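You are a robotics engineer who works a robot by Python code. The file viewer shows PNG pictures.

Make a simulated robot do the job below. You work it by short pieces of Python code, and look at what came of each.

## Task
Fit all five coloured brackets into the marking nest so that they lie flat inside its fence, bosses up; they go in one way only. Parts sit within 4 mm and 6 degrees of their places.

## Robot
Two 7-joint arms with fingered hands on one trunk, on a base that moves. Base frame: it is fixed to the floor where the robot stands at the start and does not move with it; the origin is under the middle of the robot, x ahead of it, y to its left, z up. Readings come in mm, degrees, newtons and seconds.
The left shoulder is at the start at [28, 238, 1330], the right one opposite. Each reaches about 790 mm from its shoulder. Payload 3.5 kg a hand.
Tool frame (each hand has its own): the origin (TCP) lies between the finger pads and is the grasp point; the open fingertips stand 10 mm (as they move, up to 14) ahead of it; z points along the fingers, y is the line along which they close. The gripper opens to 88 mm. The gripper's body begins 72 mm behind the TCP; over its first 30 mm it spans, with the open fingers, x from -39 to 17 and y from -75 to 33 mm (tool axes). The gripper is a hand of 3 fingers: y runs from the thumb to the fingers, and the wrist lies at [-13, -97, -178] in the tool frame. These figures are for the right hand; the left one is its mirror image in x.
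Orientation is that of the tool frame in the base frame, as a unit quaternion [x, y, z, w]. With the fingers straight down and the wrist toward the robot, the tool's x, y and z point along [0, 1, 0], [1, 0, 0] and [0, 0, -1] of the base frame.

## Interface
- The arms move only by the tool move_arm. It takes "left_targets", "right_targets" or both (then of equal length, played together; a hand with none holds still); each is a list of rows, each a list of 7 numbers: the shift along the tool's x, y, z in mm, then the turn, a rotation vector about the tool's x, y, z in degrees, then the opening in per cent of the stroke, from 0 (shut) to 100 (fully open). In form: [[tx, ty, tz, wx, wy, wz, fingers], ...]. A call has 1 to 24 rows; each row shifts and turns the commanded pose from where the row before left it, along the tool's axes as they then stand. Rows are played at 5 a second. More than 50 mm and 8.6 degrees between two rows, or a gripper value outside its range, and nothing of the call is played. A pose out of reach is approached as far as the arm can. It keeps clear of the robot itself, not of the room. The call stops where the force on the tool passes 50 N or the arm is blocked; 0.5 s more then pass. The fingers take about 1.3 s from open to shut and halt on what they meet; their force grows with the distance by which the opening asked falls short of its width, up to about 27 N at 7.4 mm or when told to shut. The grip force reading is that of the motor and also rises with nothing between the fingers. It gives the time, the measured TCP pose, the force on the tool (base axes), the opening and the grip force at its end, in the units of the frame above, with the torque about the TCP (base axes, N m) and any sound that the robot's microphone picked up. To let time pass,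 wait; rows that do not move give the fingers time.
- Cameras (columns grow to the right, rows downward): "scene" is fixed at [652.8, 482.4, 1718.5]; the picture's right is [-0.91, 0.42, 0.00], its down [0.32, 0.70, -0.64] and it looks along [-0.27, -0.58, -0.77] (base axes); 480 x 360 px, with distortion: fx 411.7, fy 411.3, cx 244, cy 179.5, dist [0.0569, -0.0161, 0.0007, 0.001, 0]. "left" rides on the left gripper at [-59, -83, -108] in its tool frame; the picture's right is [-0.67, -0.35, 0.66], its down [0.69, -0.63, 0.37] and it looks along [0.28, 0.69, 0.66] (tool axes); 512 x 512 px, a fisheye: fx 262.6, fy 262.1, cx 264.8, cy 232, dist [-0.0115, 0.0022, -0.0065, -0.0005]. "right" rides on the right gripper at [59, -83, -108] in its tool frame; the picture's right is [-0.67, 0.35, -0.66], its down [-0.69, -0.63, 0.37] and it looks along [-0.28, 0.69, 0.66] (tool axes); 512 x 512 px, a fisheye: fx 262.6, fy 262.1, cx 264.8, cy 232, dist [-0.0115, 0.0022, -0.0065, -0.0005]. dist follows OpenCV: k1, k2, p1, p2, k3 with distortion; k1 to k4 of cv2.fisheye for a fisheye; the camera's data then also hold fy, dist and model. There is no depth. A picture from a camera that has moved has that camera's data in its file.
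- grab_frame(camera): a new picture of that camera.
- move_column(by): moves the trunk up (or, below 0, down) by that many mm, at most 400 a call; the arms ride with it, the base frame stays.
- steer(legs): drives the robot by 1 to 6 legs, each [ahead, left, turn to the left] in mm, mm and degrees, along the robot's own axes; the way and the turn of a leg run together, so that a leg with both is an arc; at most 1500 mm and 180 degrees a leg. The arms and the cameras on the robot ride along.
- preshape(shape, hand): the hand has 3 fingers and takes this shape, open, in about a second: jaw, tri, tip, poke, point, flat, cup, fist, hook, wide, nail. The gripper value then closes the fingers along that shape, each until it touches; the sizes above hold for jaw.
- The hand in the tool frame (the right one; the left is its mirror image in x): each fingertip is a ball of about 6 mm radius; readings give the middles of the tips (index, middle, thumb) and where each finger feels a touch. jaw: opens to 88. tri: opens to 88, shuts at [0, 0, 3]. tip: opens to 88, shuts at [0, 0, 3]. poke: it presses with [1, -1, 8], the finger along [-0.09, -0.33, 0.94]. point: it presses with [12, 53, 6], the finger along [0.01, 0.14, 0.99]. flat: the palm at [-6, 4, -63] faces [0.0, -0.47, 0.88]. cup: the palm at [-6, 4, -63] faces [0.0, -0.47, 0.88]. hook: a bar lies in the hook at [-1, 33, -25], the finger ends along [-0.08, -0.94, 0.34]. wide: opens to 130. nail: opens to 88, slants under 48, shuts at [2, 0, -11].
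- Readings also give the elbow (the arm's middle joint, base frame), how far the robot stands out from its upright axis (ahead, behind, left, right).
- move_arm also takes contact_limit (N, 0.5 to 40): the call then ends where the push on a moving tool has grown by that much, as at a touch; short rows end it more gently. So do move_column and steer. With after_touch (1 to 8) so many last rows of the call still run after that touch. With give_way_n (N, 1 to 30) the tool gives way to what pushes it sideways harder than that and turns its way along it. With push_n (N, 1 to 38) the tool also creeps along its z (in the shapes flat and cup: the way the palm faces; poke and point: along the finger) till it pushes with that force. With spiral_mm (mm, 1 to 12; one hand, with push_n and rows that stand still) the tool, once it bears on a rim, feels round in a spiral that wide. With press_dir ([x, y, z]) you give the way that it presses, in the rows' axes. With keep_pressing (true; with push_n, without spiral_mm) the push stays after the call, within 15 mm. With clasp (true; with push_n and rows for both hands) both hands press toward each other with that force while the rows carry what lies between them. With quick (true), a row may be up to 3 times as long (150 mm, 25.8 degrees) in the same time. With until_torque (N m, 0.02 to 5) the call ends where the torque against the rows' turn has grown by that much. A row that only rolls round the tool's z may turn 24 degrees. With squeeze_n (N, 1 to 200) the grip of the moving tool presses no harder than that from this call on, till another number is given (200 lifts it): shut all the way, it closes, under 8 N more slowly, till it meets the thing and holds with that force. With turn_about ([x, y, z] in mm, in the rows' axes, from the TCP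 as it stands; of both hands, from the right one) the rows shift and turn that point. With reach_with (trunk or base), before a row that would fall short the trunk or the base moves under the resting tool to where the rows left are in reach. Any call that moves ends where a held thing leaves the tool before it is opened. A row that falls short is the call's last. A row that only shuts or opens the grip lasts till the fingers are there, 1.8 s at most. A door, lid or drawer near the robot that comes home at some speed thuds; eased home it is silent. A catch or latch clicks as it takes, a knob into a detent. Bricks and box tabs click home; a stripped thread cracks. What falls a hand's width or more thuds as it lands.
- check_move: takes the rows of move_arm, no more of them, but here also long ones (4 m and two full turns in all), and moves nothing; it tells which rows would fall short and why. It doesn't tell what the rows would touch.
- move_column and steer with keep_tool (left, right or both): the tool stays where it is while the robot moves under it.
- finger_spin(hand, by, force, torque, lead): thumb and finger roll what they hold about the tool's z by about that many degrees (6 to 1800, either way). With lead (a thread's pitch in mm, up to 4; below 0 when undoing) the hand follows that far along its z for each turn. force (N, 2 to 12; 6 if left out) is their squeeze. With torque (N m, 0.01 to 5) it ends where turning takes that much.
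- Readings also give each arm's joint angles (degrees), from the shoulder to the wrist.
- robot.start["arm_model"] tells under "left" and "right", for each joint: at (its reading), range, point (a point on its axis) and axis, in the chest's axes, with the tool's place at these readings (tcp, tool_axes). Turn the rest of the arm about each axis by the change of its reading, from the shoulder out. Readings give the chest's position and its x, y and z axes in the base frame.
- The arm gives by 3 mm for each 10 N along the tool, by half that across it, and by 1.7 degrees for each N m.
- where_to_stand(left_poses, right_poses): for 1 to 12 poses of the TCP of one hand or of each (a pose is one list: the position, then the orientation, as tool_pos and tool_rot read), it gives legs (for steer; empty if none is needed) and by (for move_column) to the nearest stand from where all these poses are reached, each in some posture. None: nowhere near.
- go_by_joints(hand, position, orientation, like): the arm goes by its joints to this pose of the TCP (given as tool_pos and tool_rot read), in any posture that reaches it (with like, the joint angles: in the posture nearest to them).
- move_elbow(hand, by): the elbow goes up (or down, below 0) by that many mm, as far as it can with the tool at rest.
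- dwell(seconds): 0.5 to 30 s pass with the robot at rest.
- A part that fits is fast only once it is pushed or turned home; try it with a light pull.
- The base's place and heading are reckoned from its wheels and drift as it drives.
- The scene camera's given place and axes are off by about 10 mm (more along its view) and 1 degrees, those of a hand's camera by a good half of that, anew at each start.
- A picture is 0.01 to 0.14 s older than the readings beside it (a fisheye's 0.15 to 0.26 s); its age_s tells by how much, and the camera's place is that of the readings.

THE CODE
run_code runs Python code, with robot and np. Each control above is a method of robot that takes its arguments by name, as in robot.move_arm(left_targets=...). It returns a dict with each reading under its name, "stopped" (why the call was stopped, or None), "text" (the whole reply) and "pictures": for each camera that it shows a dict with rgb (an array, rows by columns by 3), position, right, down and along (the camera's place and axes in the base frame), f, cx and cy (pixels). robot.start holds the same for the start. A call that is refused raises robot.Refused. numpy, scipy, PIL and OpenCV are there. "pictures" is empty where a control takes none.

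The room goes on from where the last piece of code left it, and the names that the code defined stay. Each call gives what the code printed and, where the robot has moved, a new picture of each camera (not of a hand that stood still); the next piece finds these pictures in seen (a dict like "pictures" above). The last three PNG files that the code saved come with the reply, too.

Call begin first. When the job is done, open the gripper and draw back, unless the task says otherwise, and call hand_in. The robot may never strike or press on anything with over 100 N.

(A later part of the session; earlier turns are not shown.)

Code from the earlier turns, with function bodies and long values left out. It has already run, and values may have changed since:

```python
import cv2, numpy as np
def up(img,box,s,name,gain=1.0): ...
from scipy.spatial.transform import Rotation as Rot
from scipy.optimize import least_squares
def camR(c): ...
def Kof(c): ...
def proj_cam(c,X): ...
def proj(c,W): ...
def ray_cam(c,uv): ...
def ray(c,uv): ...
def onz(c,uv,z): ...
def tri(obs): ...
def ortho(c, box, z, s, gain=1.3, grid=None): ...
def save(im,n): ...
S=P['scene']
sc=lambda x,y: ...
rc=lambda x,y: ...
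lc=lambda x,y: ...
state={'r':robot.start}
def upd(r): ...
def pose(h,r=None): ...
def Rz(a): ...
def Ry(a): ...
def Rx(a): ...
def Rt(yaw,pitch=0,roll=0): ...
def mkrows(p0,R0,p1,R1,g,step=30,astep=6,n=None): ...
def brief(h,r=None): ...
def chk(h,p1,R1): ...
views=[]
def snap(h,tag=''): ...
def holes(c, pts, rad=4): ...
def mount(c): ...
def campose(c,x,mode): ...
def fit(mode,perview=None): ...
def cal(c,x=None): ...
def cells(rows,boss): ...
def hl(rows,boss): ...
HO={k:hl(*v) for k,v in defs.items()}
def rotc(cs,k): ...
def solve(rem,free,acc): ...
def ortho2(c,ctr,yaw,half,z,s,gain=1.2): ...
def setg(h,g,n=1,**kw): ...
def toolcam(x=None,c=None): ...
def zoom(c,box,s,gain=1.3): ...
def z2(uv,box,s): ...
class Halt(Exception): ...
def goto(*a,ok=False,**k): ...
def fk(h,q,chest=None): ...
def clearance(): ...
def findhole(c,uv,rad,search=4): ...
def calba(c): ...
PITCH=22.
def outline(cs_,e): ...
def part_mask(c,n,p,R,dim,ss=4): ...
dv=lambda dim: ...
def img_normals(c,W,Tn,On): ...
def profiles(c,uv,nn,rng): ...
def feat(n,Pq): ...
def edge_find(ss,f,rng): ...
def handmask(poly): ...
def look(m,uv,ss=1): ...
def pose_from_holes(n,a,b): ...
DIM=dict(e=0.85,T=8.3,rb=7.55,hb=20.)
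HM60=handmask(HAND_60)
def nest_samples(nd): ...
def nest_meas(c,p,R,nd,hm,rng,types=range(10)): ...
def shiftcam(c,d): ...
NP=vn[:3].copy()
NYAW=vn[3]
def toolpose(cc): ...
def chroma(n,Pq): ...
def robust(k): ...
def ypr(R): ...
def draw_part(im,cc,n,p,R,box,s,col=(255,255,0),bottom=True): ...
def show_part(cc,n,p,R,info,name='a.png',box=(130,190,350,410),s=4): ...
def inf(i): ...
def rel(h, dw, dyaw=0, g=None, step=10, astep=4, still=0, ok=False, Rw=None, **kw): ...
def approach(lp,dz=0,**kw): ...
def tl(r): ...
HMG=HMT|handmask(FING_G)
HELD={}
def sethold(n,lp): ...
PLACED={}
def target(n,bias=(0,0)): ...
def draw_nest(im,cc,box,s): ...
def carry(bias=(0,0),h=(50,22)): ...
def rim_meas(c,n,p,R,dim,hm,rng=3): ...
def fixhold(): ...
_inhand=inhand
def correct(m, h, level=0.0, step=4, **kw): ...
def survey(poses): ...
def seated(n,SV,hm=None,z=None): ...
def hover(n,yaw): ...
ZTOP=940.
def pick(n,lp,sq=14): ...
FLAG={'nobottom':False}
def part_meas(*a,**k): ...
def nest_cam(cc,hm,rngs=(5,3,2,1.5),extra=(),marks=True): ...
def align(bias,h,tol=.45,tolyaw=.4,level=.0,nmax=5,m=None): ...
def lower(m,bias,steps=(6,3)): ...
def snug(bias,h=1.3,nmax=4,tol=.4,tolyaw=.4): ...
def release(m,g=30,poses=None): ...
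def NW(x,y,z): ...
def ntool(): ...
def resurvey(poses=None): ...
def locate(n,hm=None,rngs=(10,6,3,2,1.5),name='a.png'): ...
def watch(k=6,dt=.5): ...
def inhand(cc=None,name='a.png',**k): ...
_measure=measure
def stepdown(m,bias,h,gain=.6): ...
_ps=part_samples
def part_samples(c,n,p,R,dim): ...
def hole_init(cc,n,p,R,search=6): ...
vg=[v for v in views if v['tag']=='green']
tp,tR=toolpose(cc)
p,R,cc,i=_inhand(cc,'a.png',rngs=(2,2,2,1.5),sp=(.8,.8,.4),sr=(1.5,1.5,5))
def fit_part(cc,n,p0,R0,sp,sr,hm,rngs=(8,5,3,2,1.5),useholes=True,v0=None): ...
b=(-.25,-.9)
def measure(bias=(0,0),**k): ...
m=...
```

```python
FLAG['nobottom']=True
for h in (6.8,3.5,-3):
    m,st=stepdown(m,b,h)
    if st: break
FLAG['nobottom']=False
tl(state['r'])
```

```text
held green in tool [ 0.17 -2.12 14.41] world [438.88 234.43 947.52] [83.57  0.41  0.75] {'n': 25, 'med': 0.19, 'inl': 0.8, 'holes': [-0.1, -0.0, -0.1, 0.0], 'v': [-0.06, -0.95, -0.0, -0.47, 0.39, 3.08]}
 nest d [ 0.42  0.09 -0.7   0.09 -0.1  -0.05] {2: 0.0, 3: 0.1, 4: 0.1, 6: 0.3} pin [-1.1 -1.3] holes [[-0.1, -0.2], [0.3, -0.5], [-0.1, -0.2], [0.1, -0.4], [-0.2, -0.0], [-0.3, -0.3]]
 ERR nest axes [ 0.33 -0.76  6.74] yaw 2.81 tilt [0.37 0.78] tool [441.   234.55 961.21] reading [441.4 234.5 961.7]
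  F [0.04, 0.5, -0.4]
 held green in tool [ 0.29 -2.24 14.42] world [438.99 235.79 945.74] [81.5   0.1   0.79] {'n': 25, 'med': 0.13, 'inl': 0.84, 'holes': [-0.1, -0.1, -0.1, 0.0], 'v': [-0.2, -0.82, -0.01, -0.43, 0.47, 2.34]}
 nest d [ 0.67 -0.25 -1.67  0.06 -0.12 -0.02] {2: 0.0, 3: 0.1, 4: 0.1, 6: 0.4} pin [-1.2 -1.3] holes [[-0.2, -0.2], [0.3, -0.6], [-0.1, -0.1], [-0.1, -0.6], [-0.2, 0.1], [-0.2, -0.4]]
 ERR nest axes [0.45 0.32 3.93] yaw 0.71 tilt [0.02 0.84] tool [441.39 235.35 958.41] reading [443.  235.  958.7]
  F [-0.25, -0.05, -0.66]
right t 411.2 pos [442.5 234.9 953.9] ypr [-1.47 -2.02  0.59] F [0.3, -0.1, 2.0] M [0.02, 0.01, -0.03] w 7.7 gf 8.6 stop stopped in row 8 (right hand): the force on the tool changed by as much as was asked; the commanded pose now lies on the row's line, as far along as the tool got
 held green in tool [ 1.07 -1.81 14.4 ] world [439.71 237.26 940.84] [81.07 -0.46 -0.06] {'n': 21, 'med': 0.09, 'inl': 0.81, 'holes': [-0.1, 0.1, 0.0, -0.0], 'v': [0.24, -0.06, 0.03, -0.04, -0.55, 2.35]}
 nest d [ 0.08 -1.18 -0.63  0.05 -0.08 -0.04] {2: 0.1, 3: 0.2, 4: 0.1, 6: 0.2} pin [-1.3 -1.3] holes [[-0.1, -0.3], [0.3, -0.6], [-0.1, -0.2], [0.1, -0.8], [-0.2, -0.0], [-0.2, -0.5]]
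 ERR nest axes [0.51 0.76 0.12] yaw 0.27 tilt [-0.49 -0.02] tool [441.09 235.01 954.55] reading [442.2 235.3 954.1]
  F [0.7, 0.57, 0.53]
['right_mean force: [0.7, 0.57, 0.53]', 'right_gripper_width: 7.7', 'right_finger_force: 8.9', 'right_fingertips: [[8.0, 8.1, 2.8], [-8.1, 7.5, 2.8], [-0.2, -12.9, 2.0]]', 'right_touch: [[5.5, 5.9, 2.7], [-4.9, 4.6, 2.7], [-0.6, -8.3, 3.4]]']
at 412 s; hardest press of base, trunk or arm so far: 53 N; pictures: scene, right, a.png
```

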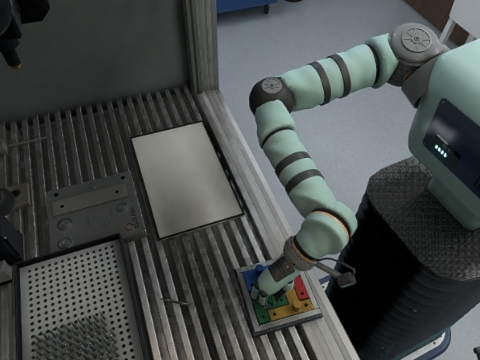

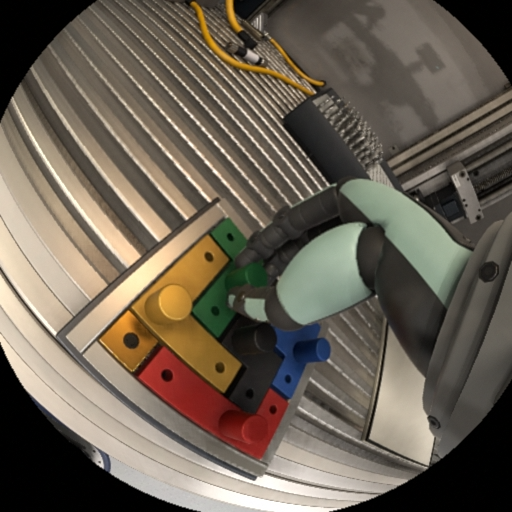

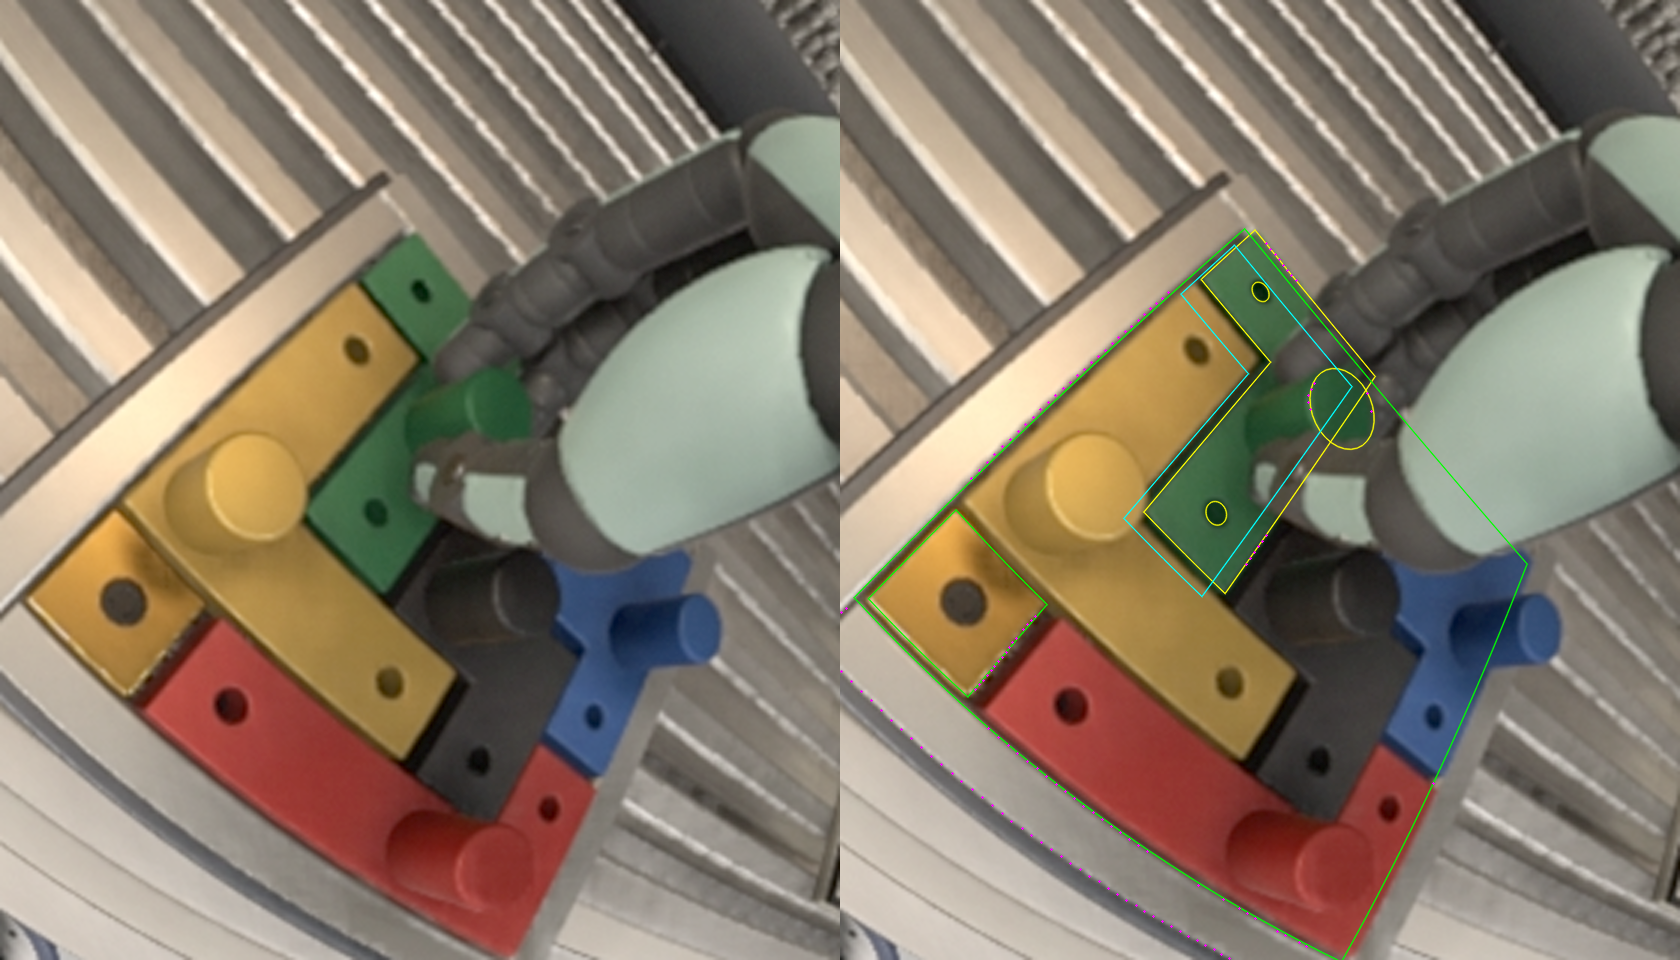

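```python
SV=release(m,g=27,poses=[([480,200,1005],Rt(25)),([460,235,1005],Rt(80)),([500,225,1005],Rt(45))])
save(np.hstack([ortho2(c,NP,NYAW,68,ZTOP,4.2,1.4) for c in SV]),'a.png')
# height of each hole by itself, to see any tilt
for n,(p,R) in PLACED.items():
    zs=[]
    for h in HO[n]:
        W=R@np.r_[np.array(h)*PITCH,0]+p; o=[]
        for c in SV:
            u=proj(c,W)[0]; d=c['position']-W
            if look(HM60,u[None]).any() or any(np.linalg.norm((W+d/d[2]*zz-pp)[:2])<11.5 for pp,_ in PLACED.values() for zz in (4,8,12,16,20)): continue
            o.append((c,findhole(c,u,6,4)))
        zs.append(round(float(tri(o)[0][2]),1) if len(o)>1 else None)
    print(n,'hole heights',zs)
```

```text
['right_mean force: [0.08, -0.21, 0.08]', 'right_gripper_width: 21.5', 'right_finger_force: 0.0', 'right_fingertips: [[8.3, 17.4, 2.0], [-7.9, 17.1, 3.4], [-0.1, -19.3, 2.5]]']
 nest d [-0.57  0.83 -0.58  0.06 -0.07 -0.07] {0: 0.3, 2: 0.1, 4: 0.2, 6: 0.2} pin [-0.2 -0.7] holes [[0.1, -0.1], [-0.1, -0.3], [0.1, 0.0], [-0.1, -0.4], [-0.1, 0.2], [0.1, -0.3], [-0.1, -0.2], [0.0, 0.3]]
 nest d [ 0.7   1.51 -1.09 -0.01 -0.01  0.  ] {0: 0.6, 1: 0.1, 4: -0.0} pin [0.1 0.1] holes [[-0.0, -0.1], [0.0, 0.1], [0.2, -0.1], [0.2, 0.1], [-0.1, 0.0], [-0.1, -0.0], [0.0, -0.1], [0.0, 0.2]]
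 nest d [-1.47  0.8   0.11 -0.01 -0.02  0.04] {0: 0.9, 6: 0.7} pin [ 0.2 -0.5] holes [[0.0, 0.0], [-0.0, -0.2], [0.1, -0.1], [0.1, -0.2], [0.1, -0.0], [0.0, 0.0], [-0.0, 0.1], [-0.0, -0.1]]
red offset [-0.57 -0.83] top z 939.89 yaw -0.13 holes 6 res 0.22
yellow offset [-0.53  0.62] top z 940.19 yaw 0.06 holes 6 res 0.16
blue offset [ 0.75 -0.89] top z 940.23 yaw -0.08 holes 6 res 0.2
black offset [-1.29 -1.72] top z 940.01 yaw -0.21 holes 6 res 0.21
green offset [-0.41  0.14] top z 940.57 yaw -1.0 holes 6 res 0.34
red offset [-0.57 -0.83] top z 939.99 yaw -0.13 holes 6 res 0.21
yellow offset [-0.51  0.66] top z 940.01 yaw 0.06 holes 6 res 0.18
blue offset [ 0.8 -0.9] top z 940.01 yaw -0.09 holes 6 res 0.26
black offset [-1.29 -1.72] top z 940.0 yaw -0.21 holes 6 res 0.22
green offset [-0.29  0.31] top z 940.02 yaw -1.02 holes 6 res 0.33
red hole heights [939.8, 940.6]
yellow hole heights [939.7, 940.5]
blue hole heights [940.3, 940.1]
black hole heights [940.0, 940.1]
green hole heights [940.3, 940.3]
at 422 s; hardest press of base, trunk or arm so far: 53 N; pictures: scene, right, a.png
```

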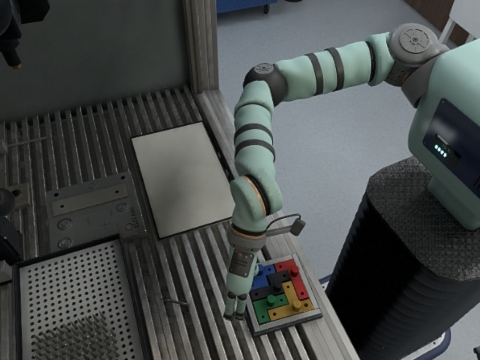

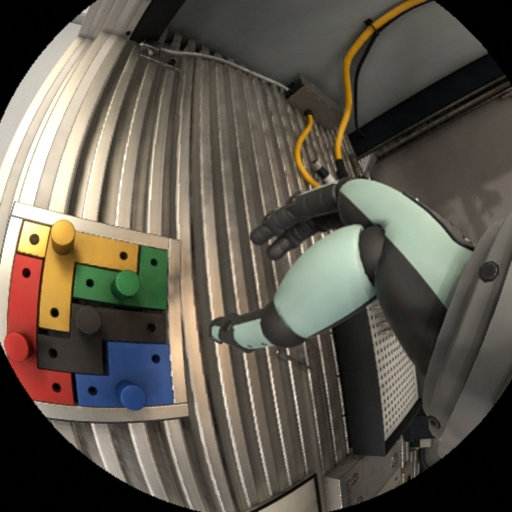

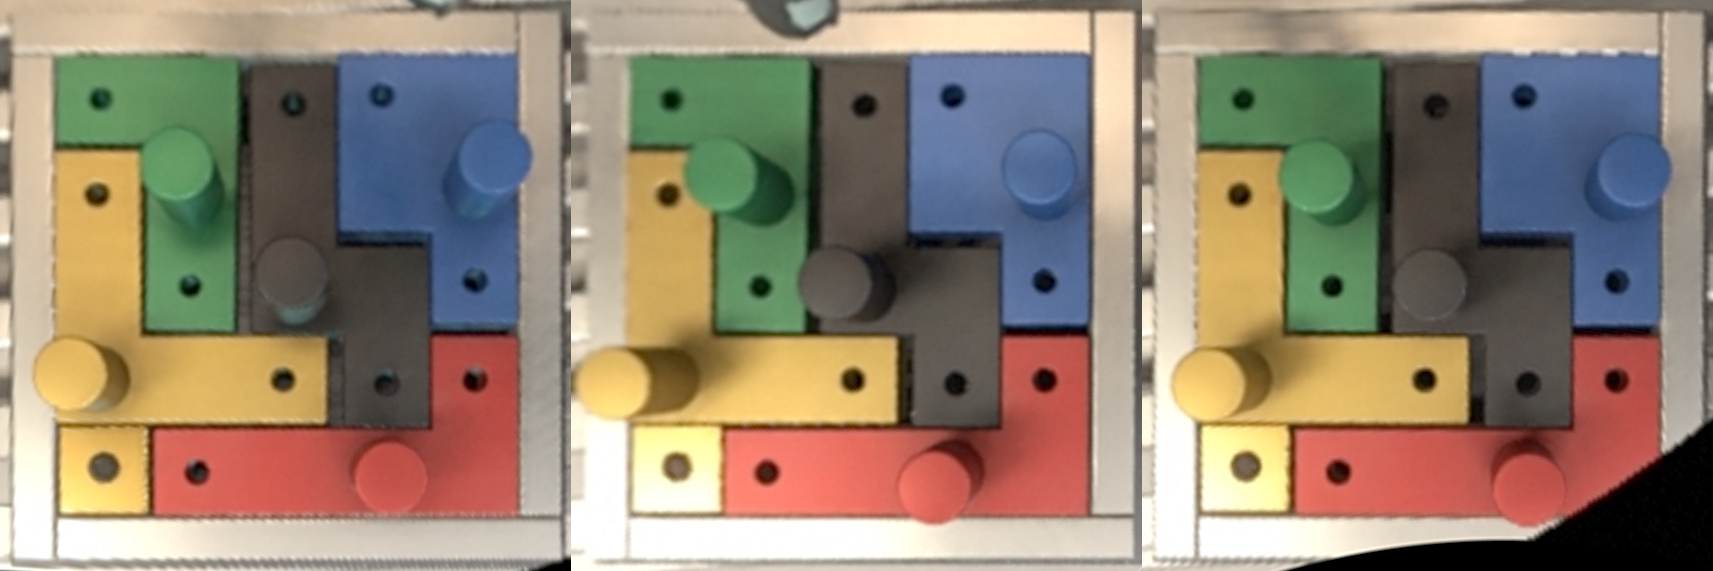

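```python
goto('right',[490,200,1080],Rt(40),g=100,step=20); print(clearance())
goto('right',[400,20,1150],Rt(25),step=25); print(clearance())
upd(robot.dwell(seconds=2)); print(state['r']['text'])
sc_=robot.grab_frame(camera='scene')['pictures']['scene']
save(np.hstack([zoom(S,(0,60,360,360),2.4,1.4),zoom(sc_,(0,60,360,360),2.4,1.4)]),'a.png')
```

```text
right t 423.6 pos [ 489.7  199.6 1082.1] ypr [40.2   0.1   0.21] F [-0.5, 0.4, 0.3] M [0.03, 0.02, 0.02] w 82.8 gf 0.0 stop None
post 304 wall 366 low 295 elbow [ 286. -124. 1222.] q [90.0, 42.0, -64.3, 90.4, 96.2, -76.7, 51.7]
right t 425.9 pos [ 398.3   19.6 1148. ] ypr [24.91 -0.16 -0.03] F [0.1, 0.2, -0.3] M [0.0, 0.01, 0.01] w 82.8 gf 0.1 stop None
post 185 wall 216 low 310 elbow [ 162. -274. 1279.] q [88.9, 80.6, -58.8, 121.7, 109.2, -82.1, 65.3]
clock: 427.9
left_tool_pos: [235.0, 503.5, 1150.0]
left_tool_rot: [0.865, 0.502, 0.001, -0.001]
left_ft_force: [0.1, 0.9, -0.6]
left_mean force: [-0.01, 0.17, 0.03]
left_moment: [-0.03, 0.03, -0.01]
left_gripper_width: 87.9
left_finger_force: 0.0
left_shape: jaw
left_fingertips: [[-5.6, 49.3, 1.8], [9.2, 49.7, 2.7], [0.0, -50.1, 1.7]]
left_joint angles: [0.9, 83.9, 44.8, 139.9, 136.3, -103.5, 54.1]
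left_elbow: [-6.1, 745.6, 1175.1]
right_tool_pos: [397.3, 18.7, 1147.3]
right_tool_rot: [0.538, 0.843, -0.001, 0.001]
right_ft_force: [-0.4, -0.4, -0.1]
right_mean force: [0.13, -0.02, -0.04]
right_moment: [0.01, -0.03, 0.0]
right_gripper_width: 82.8
right_finger_force: 0.1
right_shape: tri
right_fingertips: [[7.6, 50.0, 1.6], [-8.3, 49.7, 4.1], [-0.1, -50.9, 0.8]]
right_joint angles: [88.9, 80.6, -58.8, 121.7, 109.3, -82.2, 65.3]
right_elbow: [165.0, -276.5, 1280.6]
trunk travel left (down, up): [-268.0, 187.0]
robot x, y, heading: [-63.6, 205.4, 0.3]
stands out: [523.0, 250.0, 611.0, 541.0]
chest position: [-61.7, 202.4, 1191.4]
chest axes: [[0.9954, 0.0042, -0.0956], [-0.0043, 1.0, -0.0004], [0.0956, 0.0008, 0.9954]]
hardest press of base, trunk or arm so far: 53 N
stops so far: 3
at 428 s; hardest press of base, trunk or arm so far: 53 N; pictures: scene, right, a.png
```

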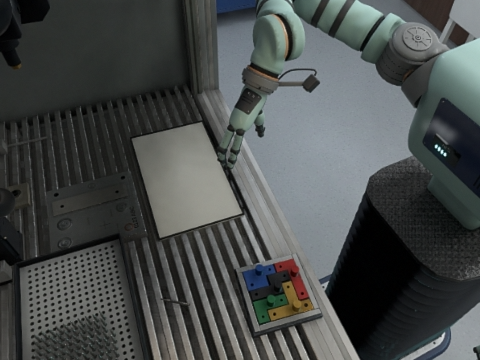

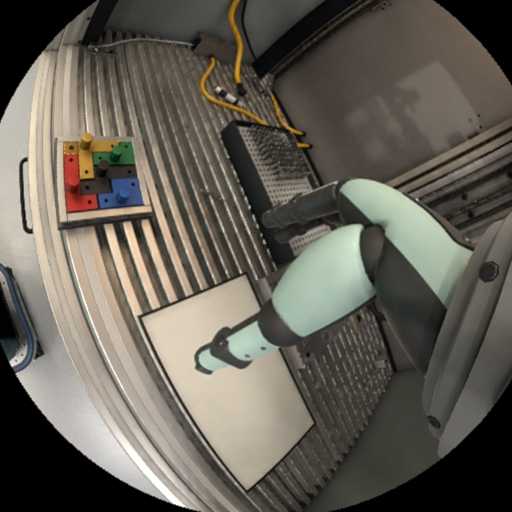

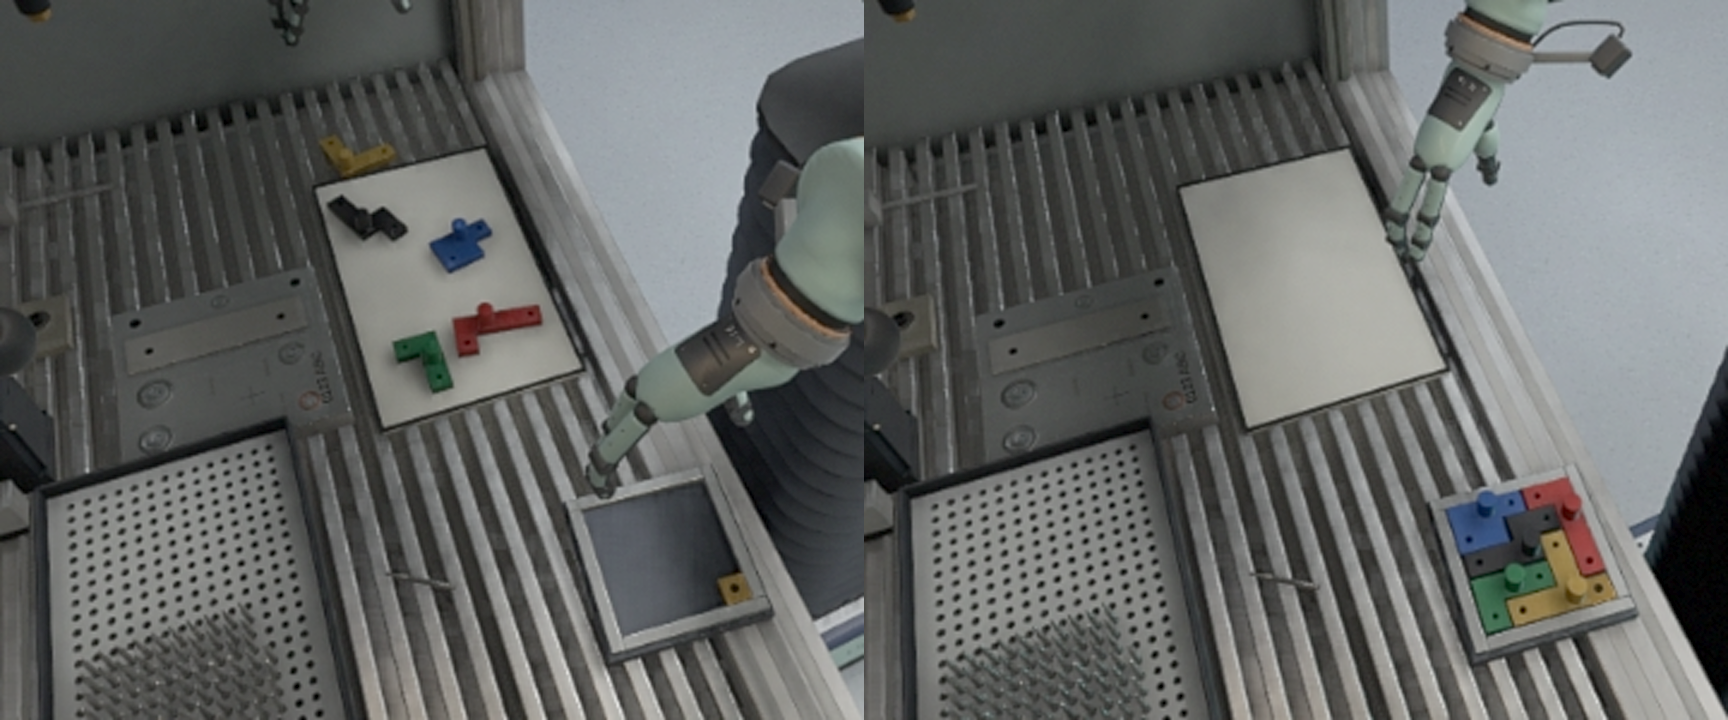

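Request:
hand_in()

```text
Handed in.
```

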